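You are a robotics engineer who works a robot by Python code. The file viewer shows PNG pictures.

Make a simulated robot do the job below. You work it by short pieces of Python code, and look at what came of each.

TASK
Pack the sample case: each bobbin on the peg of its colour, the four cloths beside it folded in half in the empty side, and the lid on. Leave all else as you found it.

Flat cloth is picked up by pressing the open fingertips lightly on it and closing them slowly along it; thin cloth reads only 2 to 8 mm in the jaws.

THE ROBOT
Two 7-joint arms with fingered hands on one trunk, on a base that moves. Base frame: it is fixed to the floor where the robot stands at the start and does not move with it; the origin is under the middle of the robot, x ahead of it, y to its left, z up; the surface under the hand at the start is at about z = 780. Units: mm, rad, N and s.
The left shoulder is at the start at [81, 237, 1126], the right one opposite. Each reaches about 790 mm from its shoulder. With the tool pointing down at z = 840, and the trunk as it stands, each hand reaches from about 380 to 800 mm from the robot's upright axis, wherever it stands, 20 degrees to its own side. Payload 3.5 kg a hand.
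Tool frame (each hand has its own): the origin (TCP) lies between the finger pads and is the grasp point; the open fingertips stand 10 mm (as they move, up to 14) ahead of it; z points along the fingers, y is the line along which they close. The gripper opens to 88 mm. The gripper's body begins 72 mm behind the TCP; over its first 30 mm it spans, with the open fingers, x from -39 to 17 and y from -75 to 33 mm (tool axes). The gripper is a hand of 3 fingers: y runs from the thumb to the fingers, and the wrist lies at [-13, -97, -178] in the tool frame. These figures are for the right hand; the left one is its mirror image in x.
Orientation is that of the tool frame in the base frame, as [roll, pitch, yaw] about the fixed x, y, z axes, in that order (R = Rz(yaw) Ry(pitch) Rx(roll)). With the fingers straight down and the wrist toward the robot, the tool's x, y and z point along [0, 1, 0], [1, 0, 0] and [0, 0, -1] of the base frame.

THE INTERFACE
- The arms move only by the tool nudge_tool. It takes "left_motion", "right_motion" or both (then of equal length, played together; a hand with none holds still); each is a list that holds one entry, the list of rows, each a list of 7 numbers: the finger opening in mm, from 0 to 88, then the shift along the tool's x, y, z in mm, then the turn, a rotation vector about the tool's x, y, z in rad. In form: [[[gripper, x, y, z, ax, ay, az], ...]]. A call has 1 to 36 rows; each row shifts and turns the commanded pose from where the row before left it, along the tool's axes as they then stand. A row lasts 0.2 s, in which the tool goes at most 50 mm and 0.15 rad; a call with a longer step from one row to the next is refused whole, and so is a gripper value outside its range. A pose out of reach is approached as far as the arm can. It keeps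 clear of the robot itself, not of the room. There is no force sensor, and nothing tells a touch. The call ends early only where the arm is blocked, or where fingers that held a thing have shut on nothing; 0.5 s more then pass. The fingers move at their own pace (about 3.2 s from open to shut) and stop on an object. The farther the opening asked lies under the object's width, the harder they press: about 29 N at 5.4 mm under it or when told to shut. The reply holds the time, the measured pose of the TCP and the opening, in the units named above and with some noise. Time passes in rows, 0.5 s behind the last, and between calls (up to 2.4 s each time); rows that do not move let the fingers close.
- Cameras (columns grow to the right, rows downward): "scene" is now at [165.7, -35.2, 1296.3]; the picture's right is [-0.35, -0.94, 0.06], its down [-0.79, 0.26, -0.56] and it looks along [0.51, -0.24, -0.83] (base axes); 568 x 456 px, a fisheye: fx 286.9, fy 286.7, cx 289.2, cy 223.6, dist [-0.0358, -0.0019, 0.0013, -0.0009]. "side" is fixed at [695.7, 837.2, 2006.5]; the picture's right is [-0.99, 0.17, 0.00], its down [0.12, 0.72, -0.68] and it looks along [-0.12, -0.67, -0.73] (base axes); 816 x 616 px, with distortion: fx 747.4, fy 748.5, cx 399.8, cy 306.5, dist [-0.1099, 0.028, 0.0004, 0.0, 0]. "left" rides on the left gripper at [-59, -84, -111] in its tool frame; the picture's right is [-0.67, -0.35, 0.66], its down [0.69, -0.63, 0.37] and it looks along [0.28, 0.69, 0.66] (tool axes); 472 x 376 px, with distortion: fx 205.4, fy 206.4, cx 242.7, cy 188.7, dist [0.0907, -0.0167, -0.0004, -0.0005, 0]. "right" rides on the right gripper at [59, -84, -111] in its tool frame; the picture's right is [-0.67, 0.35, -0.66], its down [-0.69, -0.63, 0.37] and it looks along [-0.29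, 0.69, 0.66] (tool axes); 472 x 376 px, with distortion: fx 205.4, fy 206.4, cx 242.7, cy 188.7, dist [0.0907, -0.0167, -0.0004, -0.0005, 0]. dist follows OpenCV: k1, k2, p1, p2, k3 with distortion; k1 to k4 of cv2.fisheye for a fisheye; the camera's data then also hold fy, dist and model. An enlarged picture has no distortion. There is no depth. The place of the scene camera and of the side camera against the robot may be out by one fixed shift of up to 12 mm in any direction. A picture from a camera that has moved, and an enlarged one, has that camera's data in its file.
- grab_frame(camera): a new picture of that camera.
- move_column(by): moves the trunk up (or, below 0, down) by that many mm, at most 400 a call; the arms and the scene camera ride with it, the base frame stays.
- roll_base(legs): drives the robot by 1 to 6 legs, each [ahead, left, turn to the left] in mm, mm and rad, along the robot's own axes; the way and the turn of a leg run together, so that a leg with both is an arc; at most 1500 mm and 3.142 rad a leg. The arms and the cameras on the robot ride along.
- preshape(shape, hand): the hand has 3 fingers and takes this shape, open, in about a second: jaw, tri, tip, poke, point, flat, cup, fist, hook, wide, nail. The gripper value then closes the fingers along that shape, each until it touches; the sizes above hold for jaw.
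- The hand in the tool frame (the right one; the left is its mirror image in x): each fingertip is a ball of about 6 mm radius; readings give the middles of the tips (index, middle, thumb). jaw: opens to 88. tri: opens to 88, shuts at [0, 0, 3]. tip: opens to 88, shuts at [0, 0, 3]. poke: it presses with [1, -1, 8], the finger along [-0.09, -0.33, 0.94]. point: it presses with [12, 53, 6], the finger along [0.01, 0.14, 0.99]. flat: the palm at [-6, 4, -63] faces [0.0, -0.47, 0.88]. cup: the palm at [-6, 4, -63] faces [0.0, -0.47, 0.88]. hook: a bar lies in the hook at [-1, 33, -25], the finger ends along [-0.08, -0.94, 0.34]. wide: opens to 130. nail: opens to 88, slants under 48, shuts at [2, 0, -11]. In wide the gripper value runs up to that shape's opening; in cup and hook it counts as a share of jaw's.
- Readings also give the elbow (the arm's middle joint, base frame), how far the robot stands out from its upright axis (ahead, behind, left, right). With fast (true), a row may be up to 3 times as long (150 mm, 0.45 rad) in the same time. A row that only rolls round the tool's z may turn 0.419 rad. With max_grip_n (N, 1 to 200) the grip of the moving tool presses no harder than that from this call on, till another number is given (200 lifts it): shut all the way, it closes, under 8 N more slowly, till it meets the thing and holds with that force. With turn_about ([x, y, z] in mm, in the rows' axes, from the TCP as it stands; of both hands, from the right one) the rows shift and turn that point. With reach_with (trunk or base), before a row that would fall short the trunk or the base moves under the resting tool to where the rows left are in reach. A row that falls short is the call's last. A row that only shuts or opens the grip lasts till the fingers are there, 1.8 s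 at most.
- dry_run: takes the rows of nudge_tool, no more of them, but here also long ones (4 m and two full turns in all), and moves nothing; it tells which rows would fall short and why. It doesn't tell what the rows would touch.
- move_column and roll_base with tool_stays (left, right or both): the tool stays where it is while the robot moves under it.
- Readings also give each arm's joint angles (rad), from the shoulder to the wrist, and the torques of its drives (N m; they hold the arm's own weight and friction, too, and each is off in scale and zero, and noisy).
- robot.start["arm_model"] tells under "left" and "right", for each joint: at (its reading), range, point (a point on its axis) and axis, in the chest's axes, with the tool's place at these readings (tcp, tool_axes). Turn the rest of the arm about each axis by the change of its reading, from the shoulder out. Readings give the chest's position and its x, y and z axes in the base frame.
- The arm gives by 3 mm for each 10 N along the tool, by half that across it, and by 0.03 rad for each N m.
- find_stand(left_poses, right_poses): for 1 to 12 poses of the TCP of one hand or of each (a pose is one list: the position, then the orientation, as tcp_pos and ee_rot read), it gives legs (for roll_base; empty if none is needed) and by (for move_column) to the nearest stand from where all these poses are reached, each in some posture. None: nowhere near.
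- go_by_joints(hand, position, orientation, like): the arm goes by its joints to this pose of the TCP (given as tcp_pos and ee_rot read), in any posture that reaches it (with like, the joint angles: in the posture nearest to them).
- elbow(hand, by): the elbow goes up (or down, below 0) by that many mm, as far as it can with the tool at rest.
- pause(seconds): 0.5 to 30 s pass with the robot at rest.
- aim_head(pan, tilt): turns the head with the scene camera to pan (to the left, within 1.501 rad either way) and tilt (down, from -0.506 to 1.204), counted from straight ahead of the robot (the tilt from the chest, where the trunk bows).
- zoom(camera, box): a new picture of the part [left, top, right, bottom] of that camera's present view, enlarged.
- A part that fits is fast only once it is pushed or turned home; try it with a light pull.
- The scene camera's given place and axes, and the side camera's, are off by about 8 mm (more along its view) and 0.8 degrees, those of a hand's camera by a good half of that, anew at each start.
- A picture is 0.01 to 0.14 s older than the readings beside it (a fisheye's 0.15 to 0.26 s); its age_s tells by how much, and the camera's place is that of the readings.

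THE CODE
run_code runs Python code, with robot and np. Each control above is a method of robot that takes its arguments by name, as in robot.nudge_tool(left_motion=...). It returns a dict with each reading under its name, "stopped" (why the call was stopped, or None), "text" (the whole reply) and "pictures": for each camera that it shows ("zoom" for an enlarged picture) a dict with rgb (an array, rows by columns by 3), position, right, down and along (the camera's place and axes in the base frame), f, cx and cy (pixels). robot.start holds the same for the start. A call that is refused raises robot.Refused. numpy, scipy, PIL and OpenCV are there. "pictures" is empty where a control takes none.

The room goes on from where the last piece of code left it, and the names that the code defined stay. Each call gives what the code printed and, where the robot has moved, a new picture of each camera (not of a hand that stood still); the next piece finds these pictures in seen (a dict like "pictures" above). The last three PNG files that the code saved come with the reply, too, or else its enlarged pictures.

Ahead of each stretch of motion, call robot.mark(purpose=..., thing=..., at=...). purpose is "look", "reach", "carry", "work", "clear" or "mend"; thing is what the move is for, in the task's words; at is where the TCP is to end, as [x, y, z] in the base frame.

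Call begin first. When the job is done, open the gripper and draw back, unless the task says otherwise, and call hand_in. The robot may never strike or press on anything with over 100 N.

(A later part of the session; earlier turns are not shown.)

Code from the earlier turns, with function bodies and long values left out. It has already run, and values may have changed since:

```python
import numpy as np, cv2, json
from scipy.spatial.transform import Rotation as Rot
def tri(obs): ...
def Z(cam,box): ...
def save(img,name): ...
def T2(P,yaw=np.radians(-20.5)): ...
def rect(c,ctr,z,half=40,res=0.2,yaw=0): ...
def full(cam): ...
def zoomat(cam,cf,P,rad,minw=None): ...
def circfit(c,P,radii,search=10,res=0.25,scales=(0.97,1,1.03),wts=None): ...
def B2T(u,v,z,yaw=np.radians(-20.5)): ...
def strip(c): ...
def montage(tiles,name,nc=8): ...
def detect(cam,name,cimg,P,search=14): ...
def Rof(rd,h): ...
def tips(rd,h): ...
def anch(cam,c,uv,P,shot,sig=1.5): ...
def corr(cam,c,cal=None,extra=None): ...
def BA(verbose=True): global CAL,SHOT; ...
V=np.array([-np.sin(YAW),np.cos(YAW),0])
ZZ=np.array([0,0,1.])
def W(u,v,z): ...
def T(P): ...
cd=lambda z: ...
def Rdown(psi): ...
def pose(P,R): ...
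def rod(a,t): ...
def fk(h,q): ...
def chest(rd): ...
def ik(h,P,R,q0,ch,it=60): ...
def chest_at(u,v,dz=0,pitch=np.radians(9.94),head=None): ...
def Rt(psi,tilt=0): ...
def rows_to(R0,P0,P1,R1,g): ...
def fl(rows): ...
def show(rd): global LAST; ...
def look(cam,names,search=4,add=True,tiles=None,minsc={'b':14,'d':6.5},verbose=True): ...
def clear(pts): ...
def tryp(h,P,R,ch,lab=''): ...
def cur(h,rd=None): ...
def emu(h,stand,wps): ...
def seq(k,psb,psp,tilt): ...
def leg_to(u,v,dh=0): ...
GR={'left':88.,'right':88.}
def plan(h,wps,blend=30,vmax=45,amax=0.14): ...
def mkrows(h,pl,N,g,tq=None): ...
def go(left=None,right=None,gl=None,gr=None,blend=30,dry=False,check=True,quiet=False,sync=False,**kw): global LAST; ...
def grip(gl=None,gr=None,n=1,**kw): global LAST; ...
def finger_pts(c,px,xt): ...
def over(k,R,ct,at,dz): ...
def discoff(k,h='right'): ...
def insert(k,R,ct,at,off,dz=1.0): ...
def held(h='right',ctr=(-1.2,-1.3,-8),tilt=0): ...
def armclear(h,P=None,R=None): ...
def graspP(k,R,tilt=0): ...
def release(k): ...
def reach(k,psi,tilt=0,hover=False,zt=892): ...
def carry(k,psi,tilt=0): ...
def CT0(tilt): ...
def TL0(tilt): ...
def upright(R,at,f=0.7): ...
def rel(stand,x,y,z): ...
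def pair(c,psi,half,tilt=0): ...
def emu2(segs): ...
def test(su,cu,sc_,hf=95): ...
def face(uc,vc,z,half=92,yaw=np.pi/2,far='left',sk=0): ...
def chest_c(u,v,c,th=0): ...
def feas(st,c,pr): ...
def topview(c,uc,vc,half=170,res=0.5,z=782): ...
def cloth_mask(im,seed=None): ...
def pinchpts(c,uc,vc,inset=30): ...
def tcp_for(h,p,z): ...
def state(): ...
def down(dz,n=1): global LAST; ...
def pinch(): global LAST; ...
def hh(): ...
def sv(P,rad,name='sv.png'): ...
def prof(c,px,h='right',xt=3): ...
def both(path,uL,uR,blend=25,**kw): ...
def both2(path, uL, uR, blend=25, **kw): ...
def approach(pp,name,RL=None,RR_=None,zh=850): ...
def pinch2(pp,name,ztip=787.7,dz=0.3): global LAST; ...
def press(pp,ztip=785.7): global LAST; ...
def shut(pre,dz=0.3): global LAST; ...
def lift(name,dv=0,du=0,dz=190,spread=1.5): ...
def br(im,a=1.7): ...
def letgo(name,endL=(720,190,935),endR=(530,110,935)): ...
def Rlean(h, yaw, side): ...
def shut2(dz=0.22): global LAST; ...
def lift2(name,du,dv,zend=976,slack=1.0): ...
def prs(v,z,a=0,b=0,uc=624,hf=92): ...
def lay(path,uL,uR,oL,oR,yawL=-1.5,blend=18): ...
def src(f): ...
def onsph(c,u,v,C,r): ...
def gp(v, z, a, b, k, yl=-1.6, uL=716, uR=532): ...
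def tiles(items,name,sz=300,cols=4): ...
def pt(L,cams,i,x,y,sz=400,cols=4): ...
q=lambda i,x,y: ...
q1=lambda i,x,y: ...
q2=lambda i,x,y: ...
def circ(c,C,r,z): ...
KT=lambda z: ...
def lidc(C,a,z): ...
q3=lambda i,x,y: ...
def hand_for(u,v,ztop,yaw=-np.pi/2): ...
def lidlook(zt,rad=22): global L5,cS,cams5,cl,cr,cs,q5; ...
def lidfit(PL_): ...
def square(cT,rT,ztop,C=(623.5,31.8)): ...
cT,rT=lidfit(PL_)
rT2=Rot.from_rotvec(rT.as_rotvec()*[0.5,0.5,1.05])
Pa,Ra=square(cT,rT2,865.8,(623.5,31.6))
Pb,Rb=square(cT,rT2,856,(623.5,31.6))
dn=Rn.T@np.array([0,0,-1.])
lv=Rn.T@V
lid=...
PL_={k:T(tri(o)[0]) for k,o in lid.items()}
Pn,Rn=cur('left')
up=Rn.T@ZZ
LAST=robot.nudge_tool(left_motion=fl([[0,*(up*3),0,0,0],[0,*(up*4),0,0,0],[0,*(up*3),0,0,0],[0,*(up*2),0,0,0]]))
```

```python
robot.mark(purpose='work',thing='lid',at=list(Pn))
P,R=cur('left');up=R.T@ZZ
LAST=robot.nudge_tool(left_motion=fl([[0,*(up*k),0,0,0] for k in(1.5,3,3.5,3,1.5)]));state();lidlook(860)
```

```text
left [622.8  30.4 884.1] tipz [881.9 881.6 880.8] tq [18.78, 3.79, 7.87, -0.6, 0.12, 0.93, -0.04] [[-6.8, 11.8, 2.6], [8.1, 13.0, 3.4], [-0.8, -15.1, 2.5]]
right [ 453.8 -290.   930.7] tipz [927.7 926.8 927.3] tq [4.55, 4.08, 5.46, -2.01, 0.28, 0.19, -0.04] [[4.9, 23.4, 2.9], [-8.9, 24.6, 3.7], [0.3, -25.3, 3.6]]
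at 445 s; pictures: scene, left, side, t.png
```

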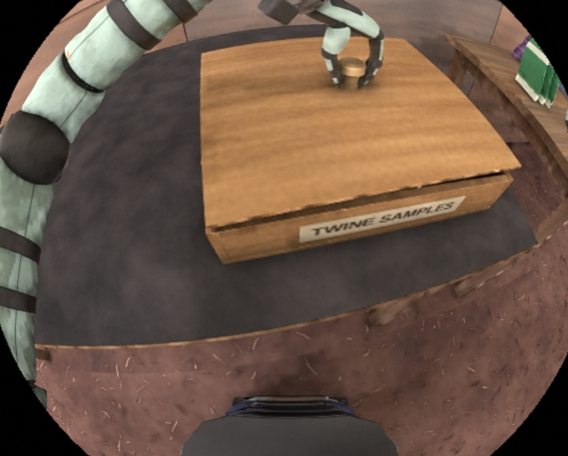

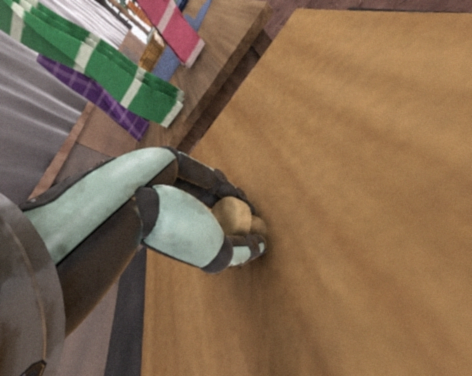

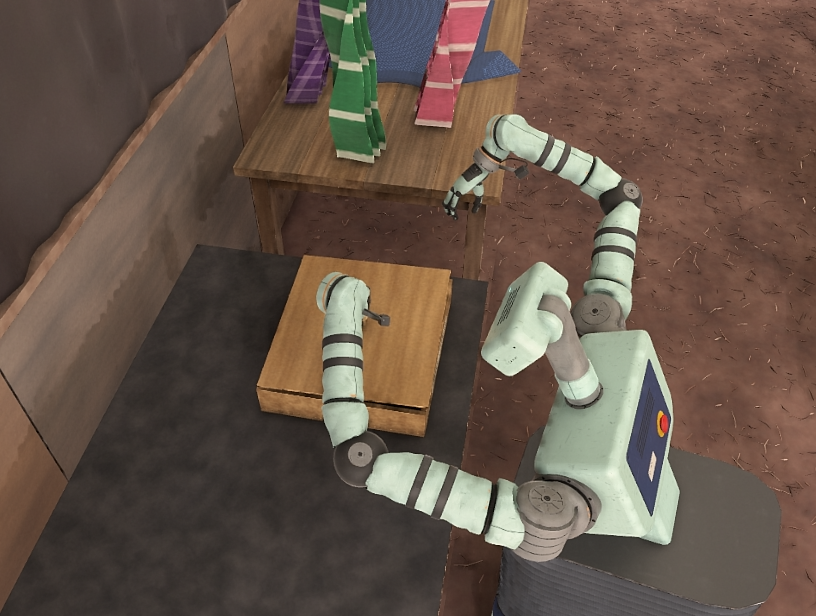

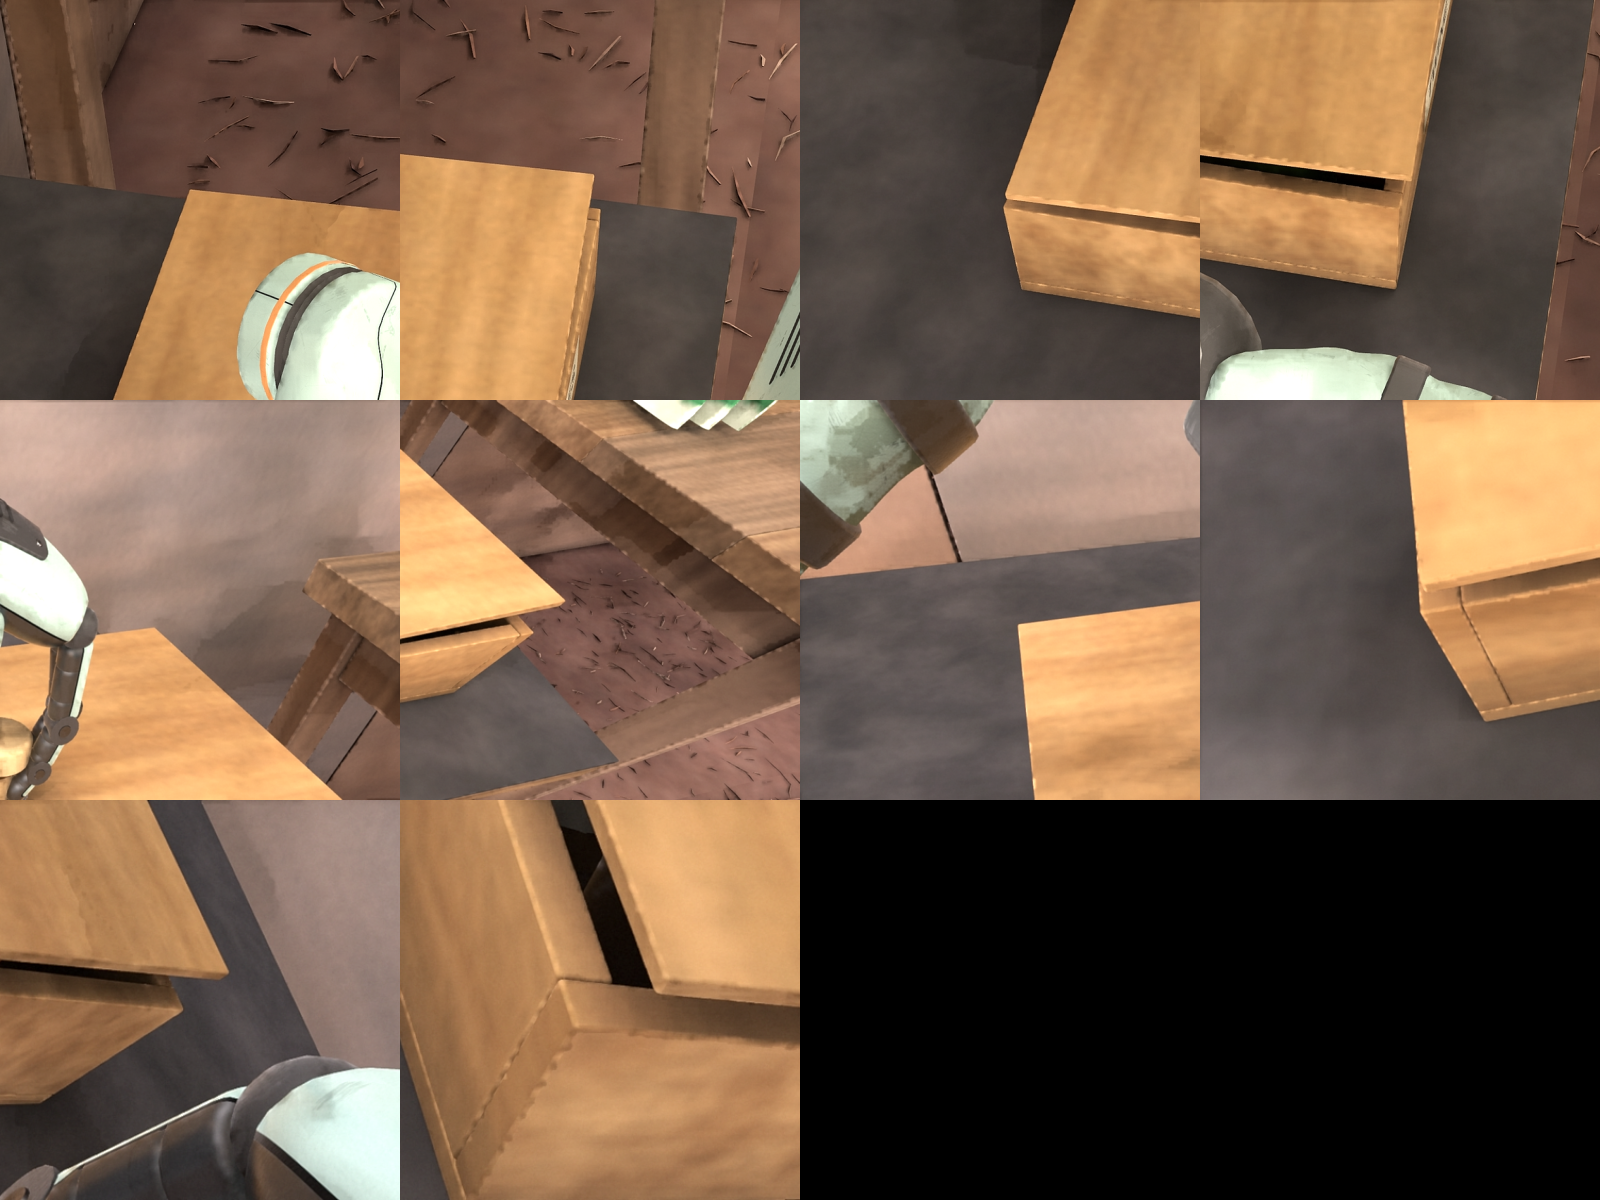

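```python
lid={'far-right':[q5(0,189.5,189),q5(4,156.5,627.5),q5(8,229,972)],'near-right':[q5(1,594,174.5),q5(5,565.5,598),q5(9,664,978)],'far-left':[q5(2,1005.5,193),q5(6,1017.5,624.5)],'near-left':[q5(3,1412.5,174),q5(7,1421,583)]}
PL_={k:T(tri(o)[0]) for k,o in lid.items()};print({k:v.round(1).tolist() for k,v in PL_.items()});cT,rT=lidfit(PL_)
Pa,Ra=square(cT,rT,869,(623.5,31.8));Pb,Rb=square(cT,rT,866.2,(623.5,31.8))
go(left=[(Pa,Ra,0.8),(Pb,Rb,1.4)],blend=0)
state();lidlook(860)
```

```text
{'far-right': [793.2, -149.3, 871.2], 'near-right': [464.2, -157.5, 874.7], 'far-left': [783.9, 220.3, 870.5], 'near-left': [453.5, 210.8, 874.8]}
centre [623.7  31.1 872.8] rot mrad [-0.8 11.8 27. ] res [[-0.1, -0.4, 0.2], [0.2, 0.3, -0.2], [0.5, 0.3, -0.2], [-0.6, -0.2, 0.2]]
t 446.6 stopped: None
  left T [622.3  31.5 876.9] g 15.0 elbow [535. 392. 945.] q [2.09, 0.63, -0.93, 1.31, 2.09, -1.52, 0.23]
  right T [ 453.9 -290.   930.5] g 35.3 elbow [ 113. -312. 1003.] q [1.79, 2.01, -0.92, 1.6, 2.79, -1.69, -0.09]
  base [ 13.6 238.5] -0.202 trunk [-19.0, 435.0]
   ["left joints allow a turn about the tool's z of: [0.873, -2.269]"]
  err left [-0.2  0.4 -0.6] [-0. -2.  0.] rows 8
left [622.3  31.5 876.9] tipz [874.6 874.5 874.7] tq [18.97, 3.11, 8.19, -0.33, 0.07, 0.92, -0.06] [[-6.8, 11.8, 2.6], [8.1, 13.0, 3.4], [0.3, -14.4, 1.5]]
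right [ 453.9 -290.   930.5] tipz [927.5 926.6 927.1] tq [4.71, 4.17, 5.49, -2.0, 0.3, 0.18, -0.03] [[4.9, 23.4, 2.9], [-8.9, 24.6, 3.7], [0.3, -25.3, 3.6]]
at 447 s; pictures: scene, left, side, t.png
```

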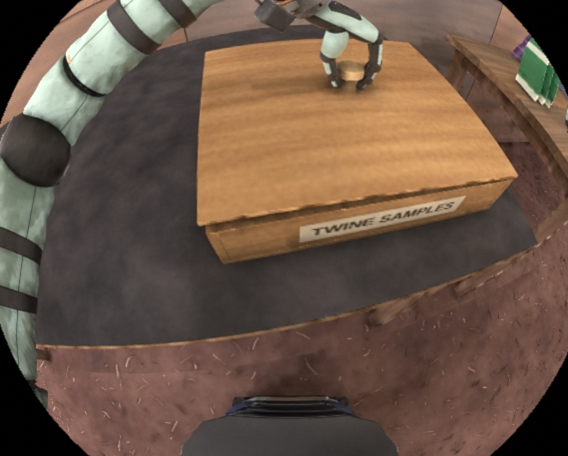

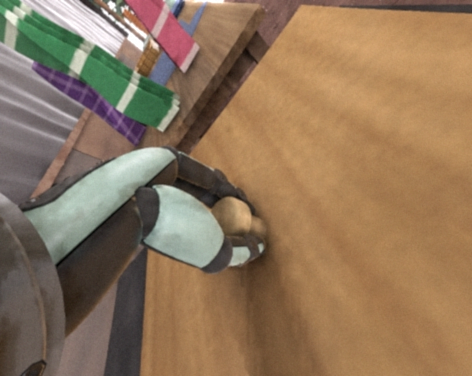

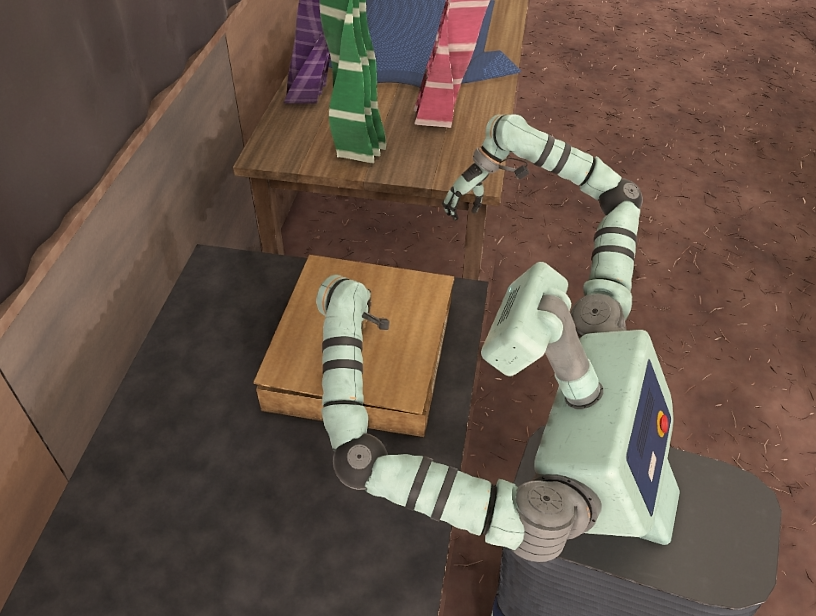

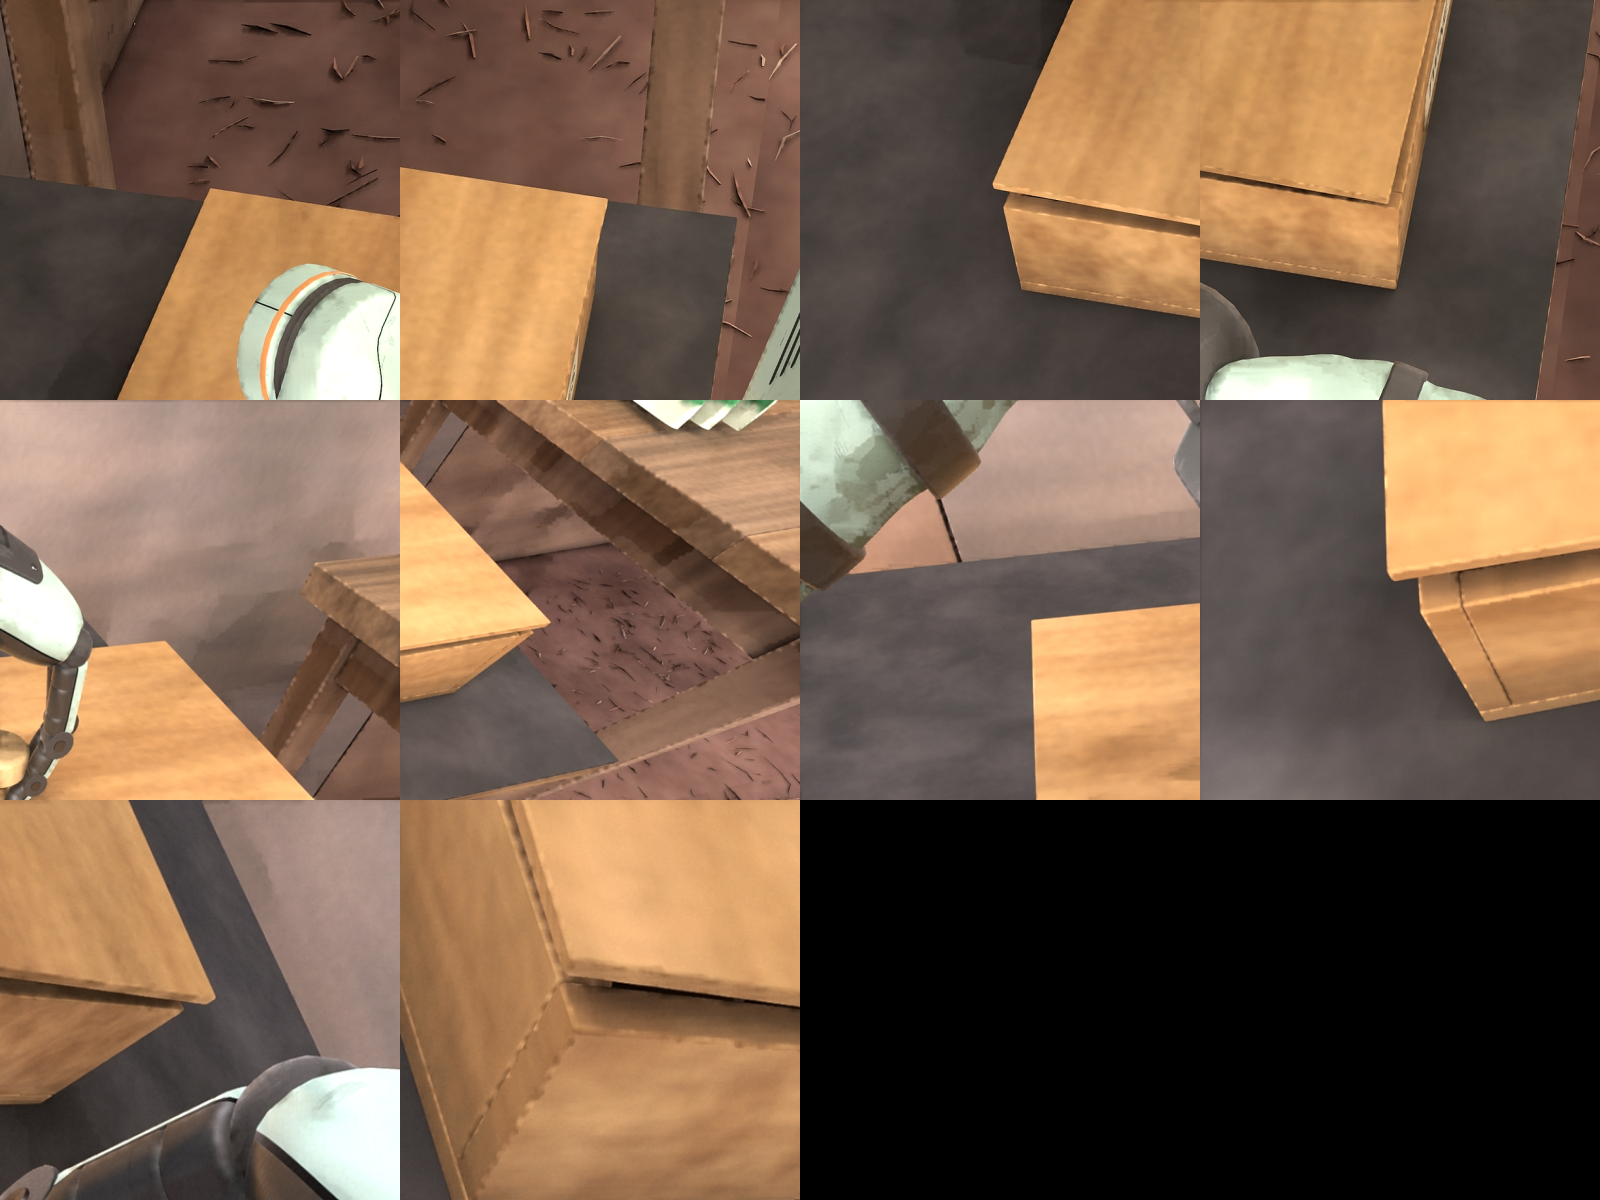

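```python
lid={'far-right':[q5(0,211,188),q5(4,165,640.5),q5(8,216,996)],'near-right':[q5(1,608,198.5),q5(5,551,622),q5(9,566,960)],'far-left':[q5(2,993,182.5),q5(6,1031,620)],'near-left':[q5(3,1388.5,197),q5(7,1388,572)]}
PL_={k:T(tri(o)[0]) for k,o in lid.items()};print({k:v.round(1).tolist() for k,v in PL_.items()});cT,rT=lidfit(PL_)
rT2=Rot.from_rotvec(rT.as_rotvec()*[0.7,0.7,1.0])
Pa,Ra=square(cT,rT2,865.6,(623.5,31.9));Pb,Rb=square(cT,rT2,856,(623.5,31.9))
go(left=[(Pa,Ra,0.3),(Pb,Rb,2.2)],blend=0)
state();lidlook(860)
```

```text
{'far-right': [784.0, -156.1, 867.0], 'near-right': [454.3, -148.7, 865.5], 'far-left': [793.0, 213.6, 868.0], 'near-left': [463.7, 220.2, 865.5]}
centre [623.8  32.2 866.5] rot mrad [  1.3  -5.9 -23.2] res [[-0.1, -0.0, -0.2], [-0.5, -0.3, 0.2], [0.3, 0.7, 0.2], [0.3, -0.4, -0.2]]
t 448.5 stopped: None
  left T [622.   31.1 868.3] g 15.0 elbow [536. 393. 941.] q [2.07, 0.63, -0.94, 1.33, 2.06, -1.5, 0.25]
  right T [ 453.5 -289.9  930.8] g 35.3 elbow [ 113. -312. 1003.] q [1.79, 2.01, -0.93, 1.6, 2.79, -1.69, -0.09]
  base [ 13.6 238.5] -0.202 trunk [-19.0, 435.0]
   ["left joints allow a turn about the tool's z of: [0.873, -2.269]"]
  err left [-0.1 -0.1  1.9] [ 2. -2. -1.] rows 9
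left [622.   31.1 868.3] tipz [866.  865.8 866.2] tq [16.14, 2.21, 5.79, -0.29, 0.25, 0.69, -0.03] [[-6.8, 11.8, 2.6], [8.1, 13.0, 3.4], [0.3, -14.4, 1.5]]
right [ 453.5 -289.9  930.8] tipz [927.7 926.9 927.4] tq [4.34, 3.72, 5.26, -2.18, 0.22, 0.25, -0.05] [[4.9, 23.4, 2.9], [-8.9, 24.6, 3.7], [0.3, -25.3, 3.6]]
at 449 s; pictures: scene, left, side, t.png
```

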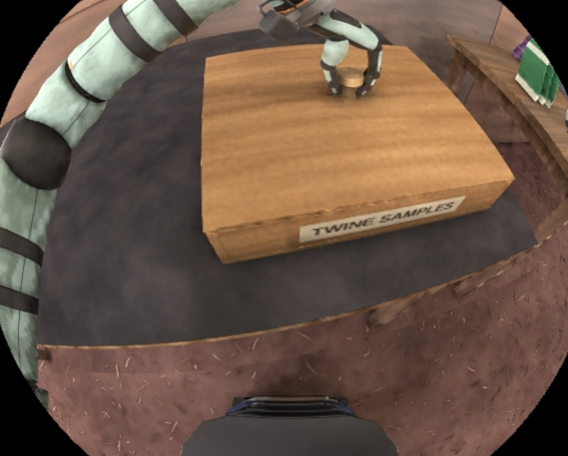

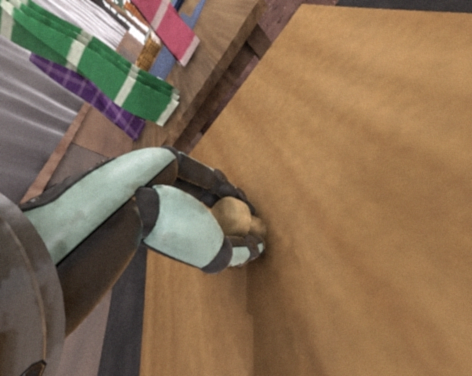

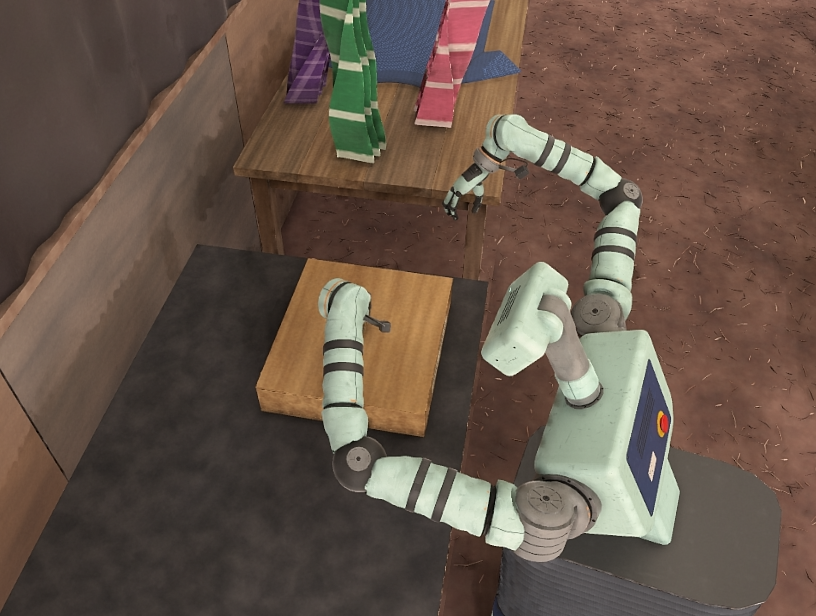

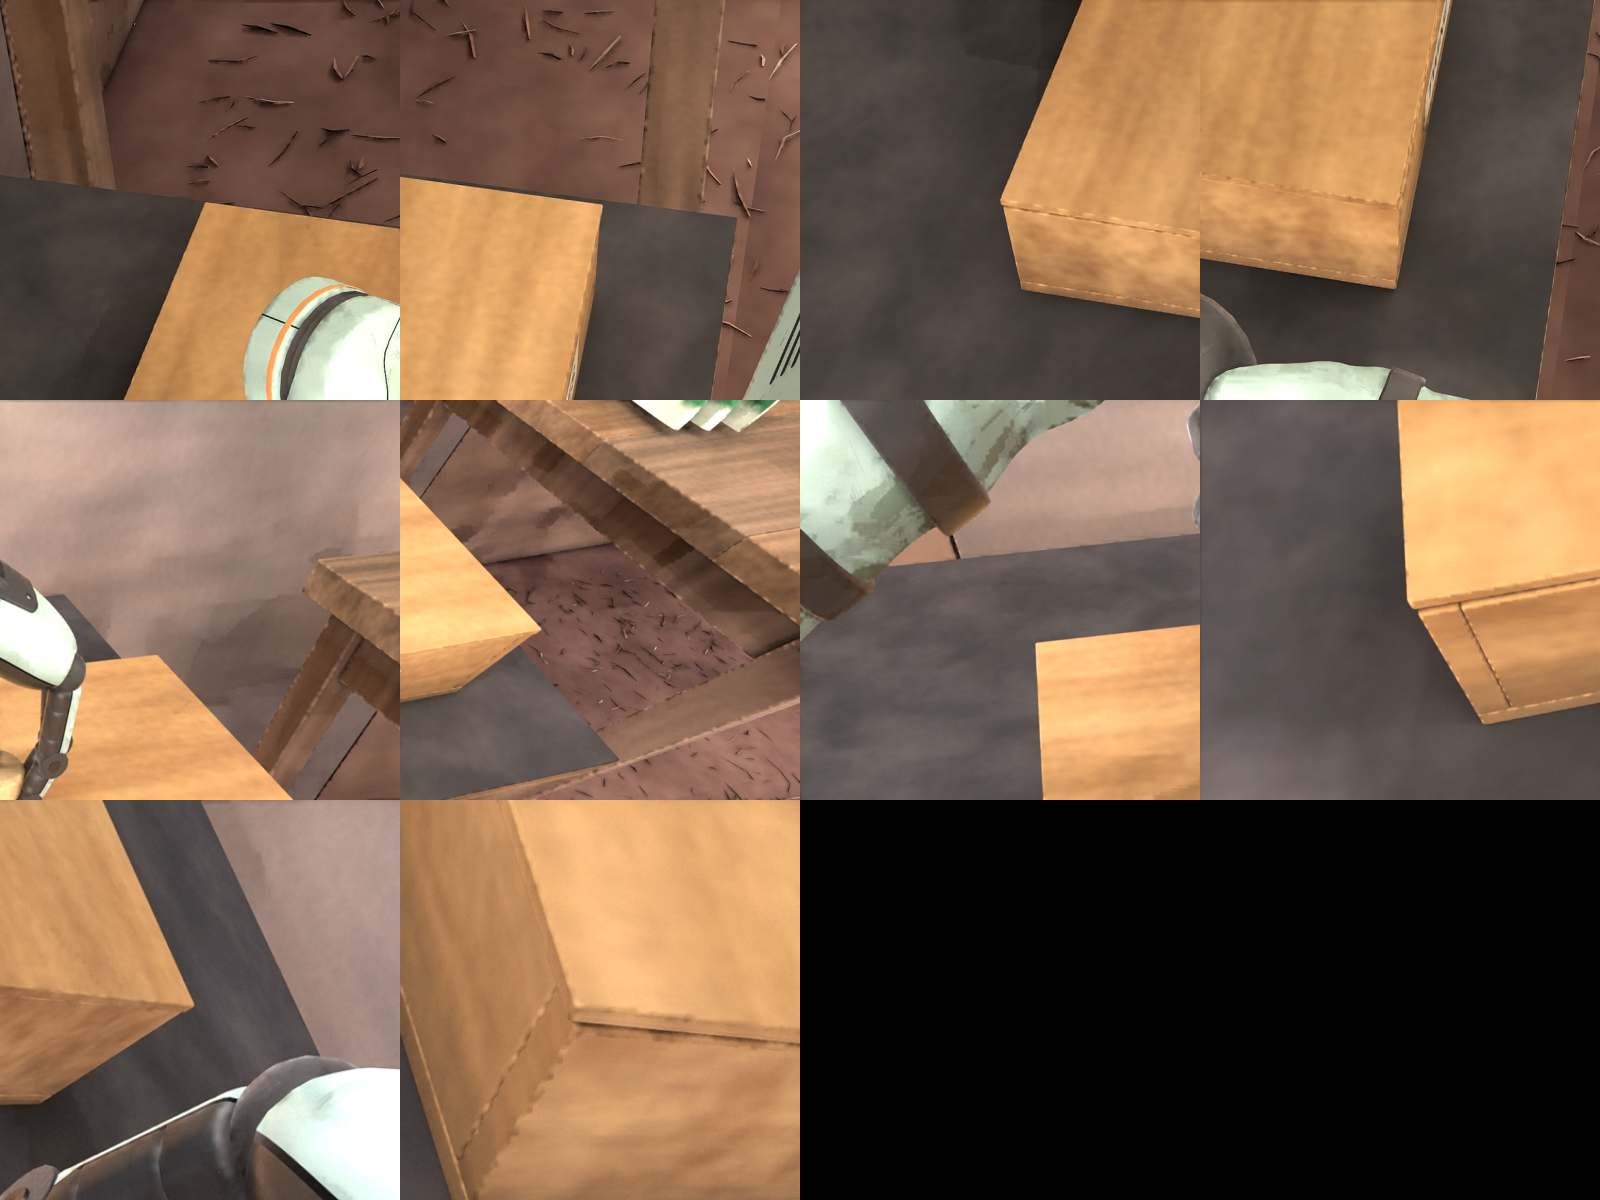

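```python
Pn,Rn=cur('left');dn=Rn.T@np.array([0,0,-1.]);rz=Rn.T@ZZ
LAST=robot.nudge_tool(left_motion=fl([[0,*(dn*0.5),*(rz*0.007)]]+[[0,*(dn*k),0,0,0] for k in(2,3,3,2.5,2)]));print(LAST['stopped'],LAST['left_grip_width']);state();lidlook(860)
```

```text
None 15.7
left [621.   32.2 866.9] tipz [864.  863.9 864.4] tq [3.14, -1.17, -5.63, 0.02, 0.0, -1.29, -0.16] [[-7.3, 11.2, 3.1], [9.2, 12.9, 4.0], [2.0, -13.9, 2.0]]
right [ 452.  -289.   931.1] tipz [928.1 927.3 927.6] tq [4.54, 3.85, 5.44, -2.31, 0.22, 0.14, -0.05] [[4.9, 23.4, 2.9], [-8.9, 24.6, 3.7], [0.3, -25.3, 3.6]]
at 450 s; pictures: scene, side, t.png
```

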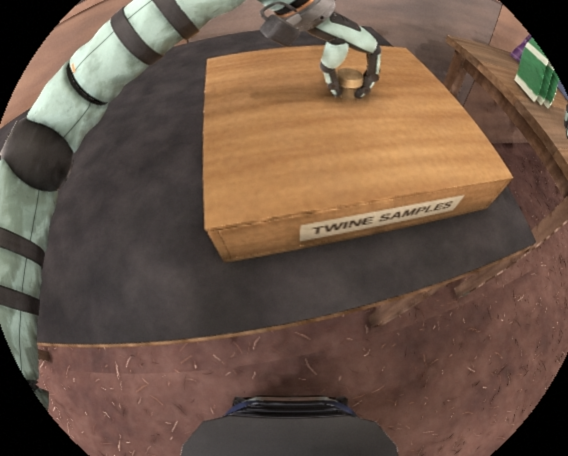

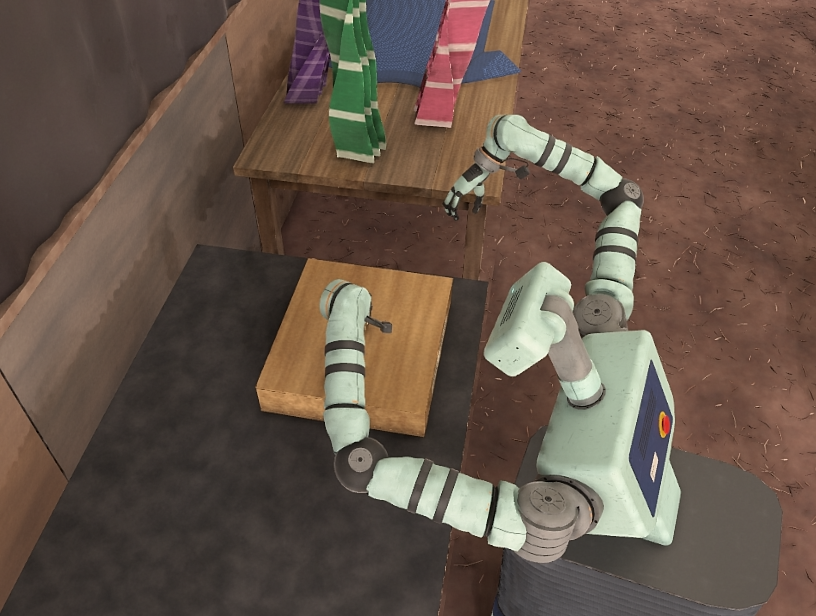

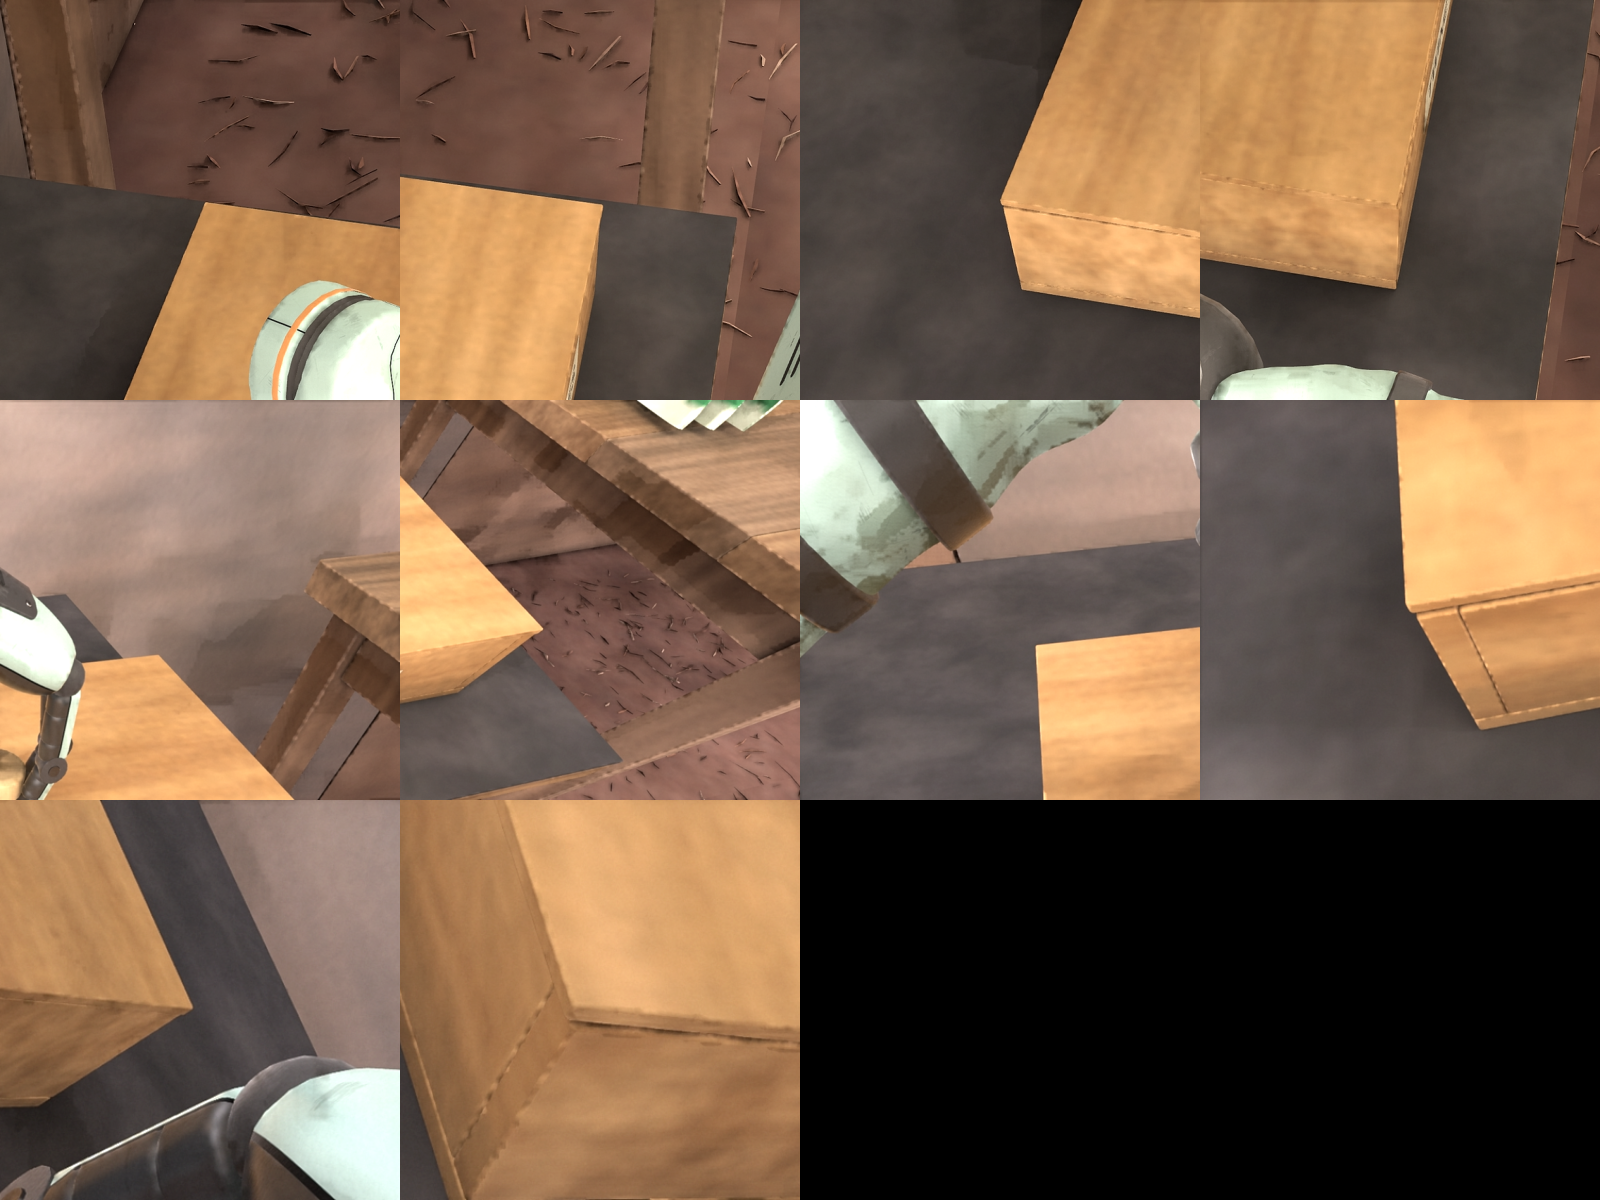

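```python
up=cur('left')[1].T@ZZ
LAST=robot.nudge_tool(left_motion=fl([[0,*(up*k),0,0,0] for k in(3,5,5,3,1.5)]));print(LAST['stopped'],LAST['left_grip_width']);state();lidlook(860)
```

```text
None 14.7
left [622.5  31.1 870.4] tipz [867.6 867.4 867.7] tq [18.6, 2.44, 8.23, -1.45, 0.16, 0.87, -0.05] [[-7.3, 11.2, 3.1], [7.9, 13.3, 4.0], [0.5, -13.9, 2.0]]
right [ 453.6 -289.9  931. ] tipz [927.9 927.1 927.6] tq [4.56, 4.11, 5.42, -2.01, 0.27, 0.23, -0.03] [[4.9, 23.4, 2.9], [-8.9, 24.6, 3.7], [0.3, -25.3, 3.6]]
at 452 s; pictures: scene, left, side, t.png
```

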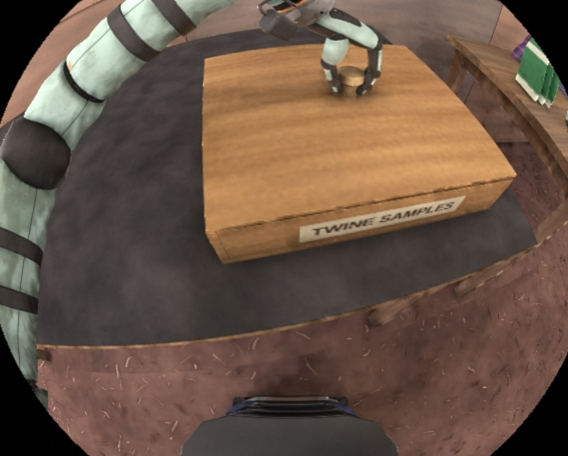

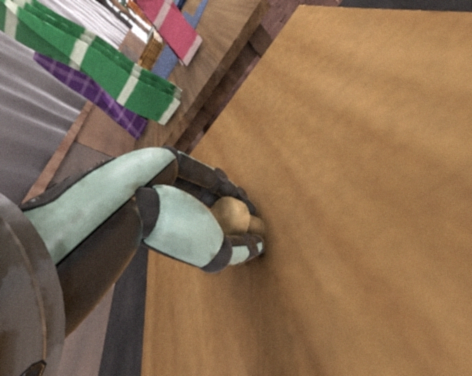

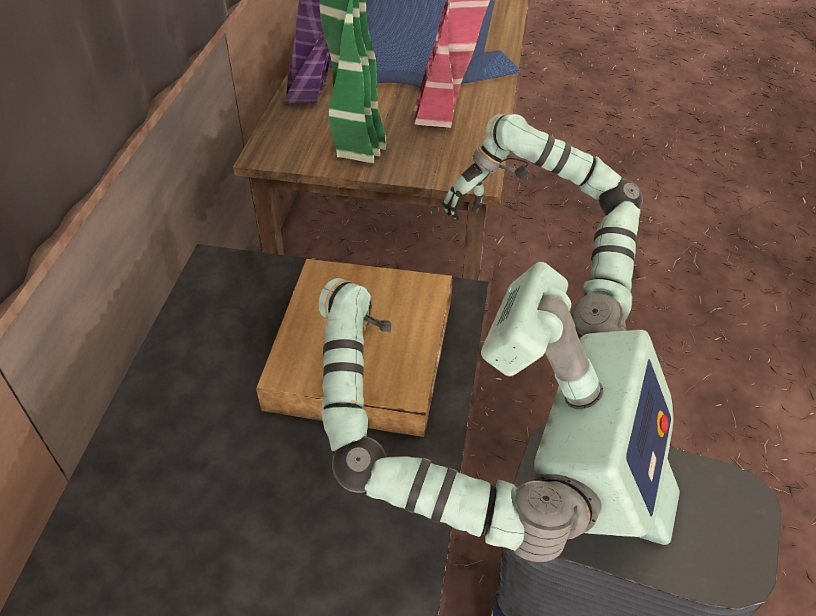

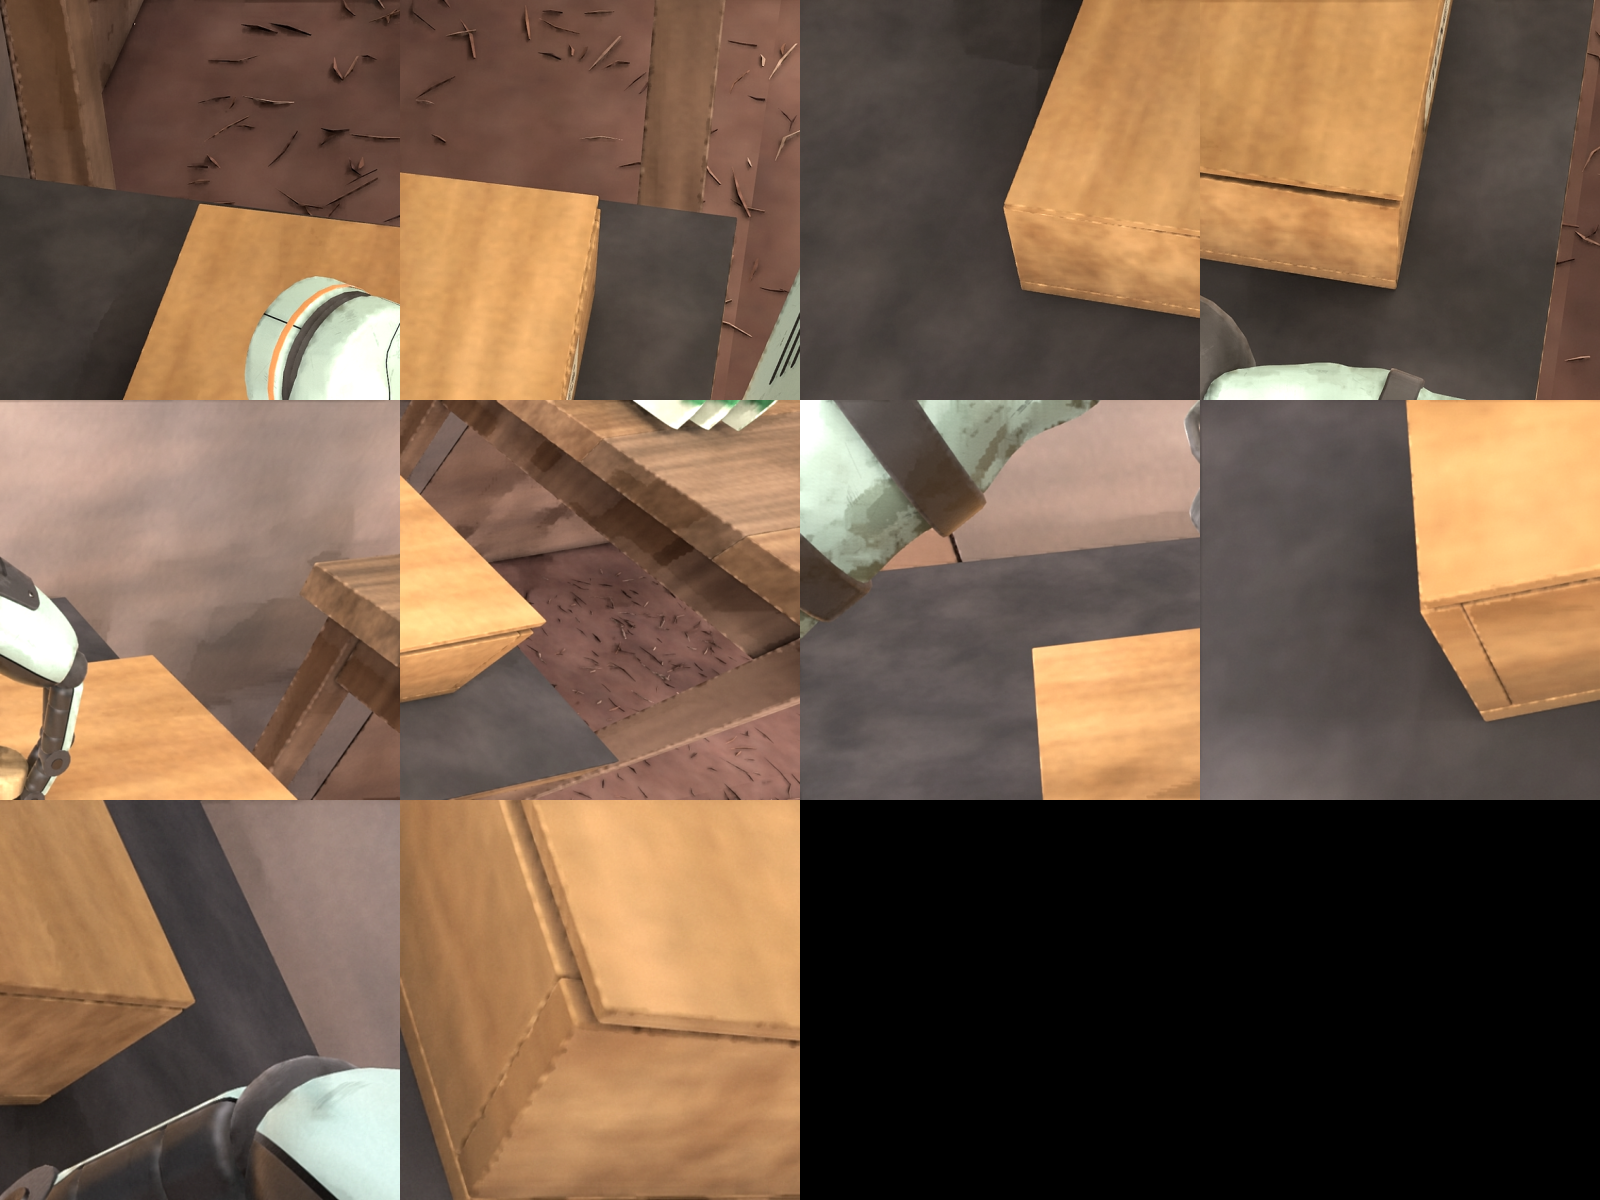

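```python
R=cur('left')[1];dn=R.T@np.array([0,0,-1.]);rz=R.T@ZZ;lv=R.T@V
robot.mark(purpose='work',thing='lid',at=list(cur('left')[0]-[0,0,3]))
LAST=robot.nudge_tool(left_motion=fl([[0,*(dn*1+lv*0.4),*(rz*-0.005)],[0,*(dn*2.5),0,0,0],[0,*(dn*2),0,0,0]]));state()
robot.mark(purpose='clear',thing='lid',at=list(W(560,380,960)))
LAST=robot.nudge_tool(left_motion=fl([[54,*(-dn*k),0,0,0] for k in(0.5,1,1.5,1,0.5,0.5,0.5,0.5)]),max_grip_n=200);GR['left']=54;print(LAST['stopped'],LAST['left_grip_width']);state()
lidlook(860)
```

```text
left [621.9  31.2 867.6] tipz [864.8 864.6 864.9] tq [13.86, 2.06, 4.37, -1.28, -0.09, 0.29, -0.13] [[-7.3, 11.2, 3.1], [7.9, 13.3, 4.0], [0.5, -13.9, 2.0]]
right [ 453.1 -289.9  931.1] tipz [928.1 927.3 927.6] tq [4.37, 3.88, 5.29, -2.12, 0.2, 0.28, -0.05] [[4.9, 23.4, 2.9], [-8.9, 24.6, 3.7], [0.3, -25.3, 3.6]]
None 54.9
left [622.1  31.5 870.3] tipz [868.6 869.4 865.1] tq [15.83, 2.05, 5.97, -1.24, 0.05, 0.31, -0.07] [[-7.2, 34.0, 3.1], [8.0, 33.0, 2.9], [-0.7, -34.3, 3.4]]
right [ 453.4 -289.8  930.9] tipz [927.9 927.1 927.4] tq [4.8, 4.07, 5.33, -1.98, 0.27, 0.19, -0.04] [[4.9, 23.4, 2.9], [-8.9, 24.6, 3.7], [0.3, -25.3, 3.6]]
at 456 s; pictures: scene, left, side, t.png
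```

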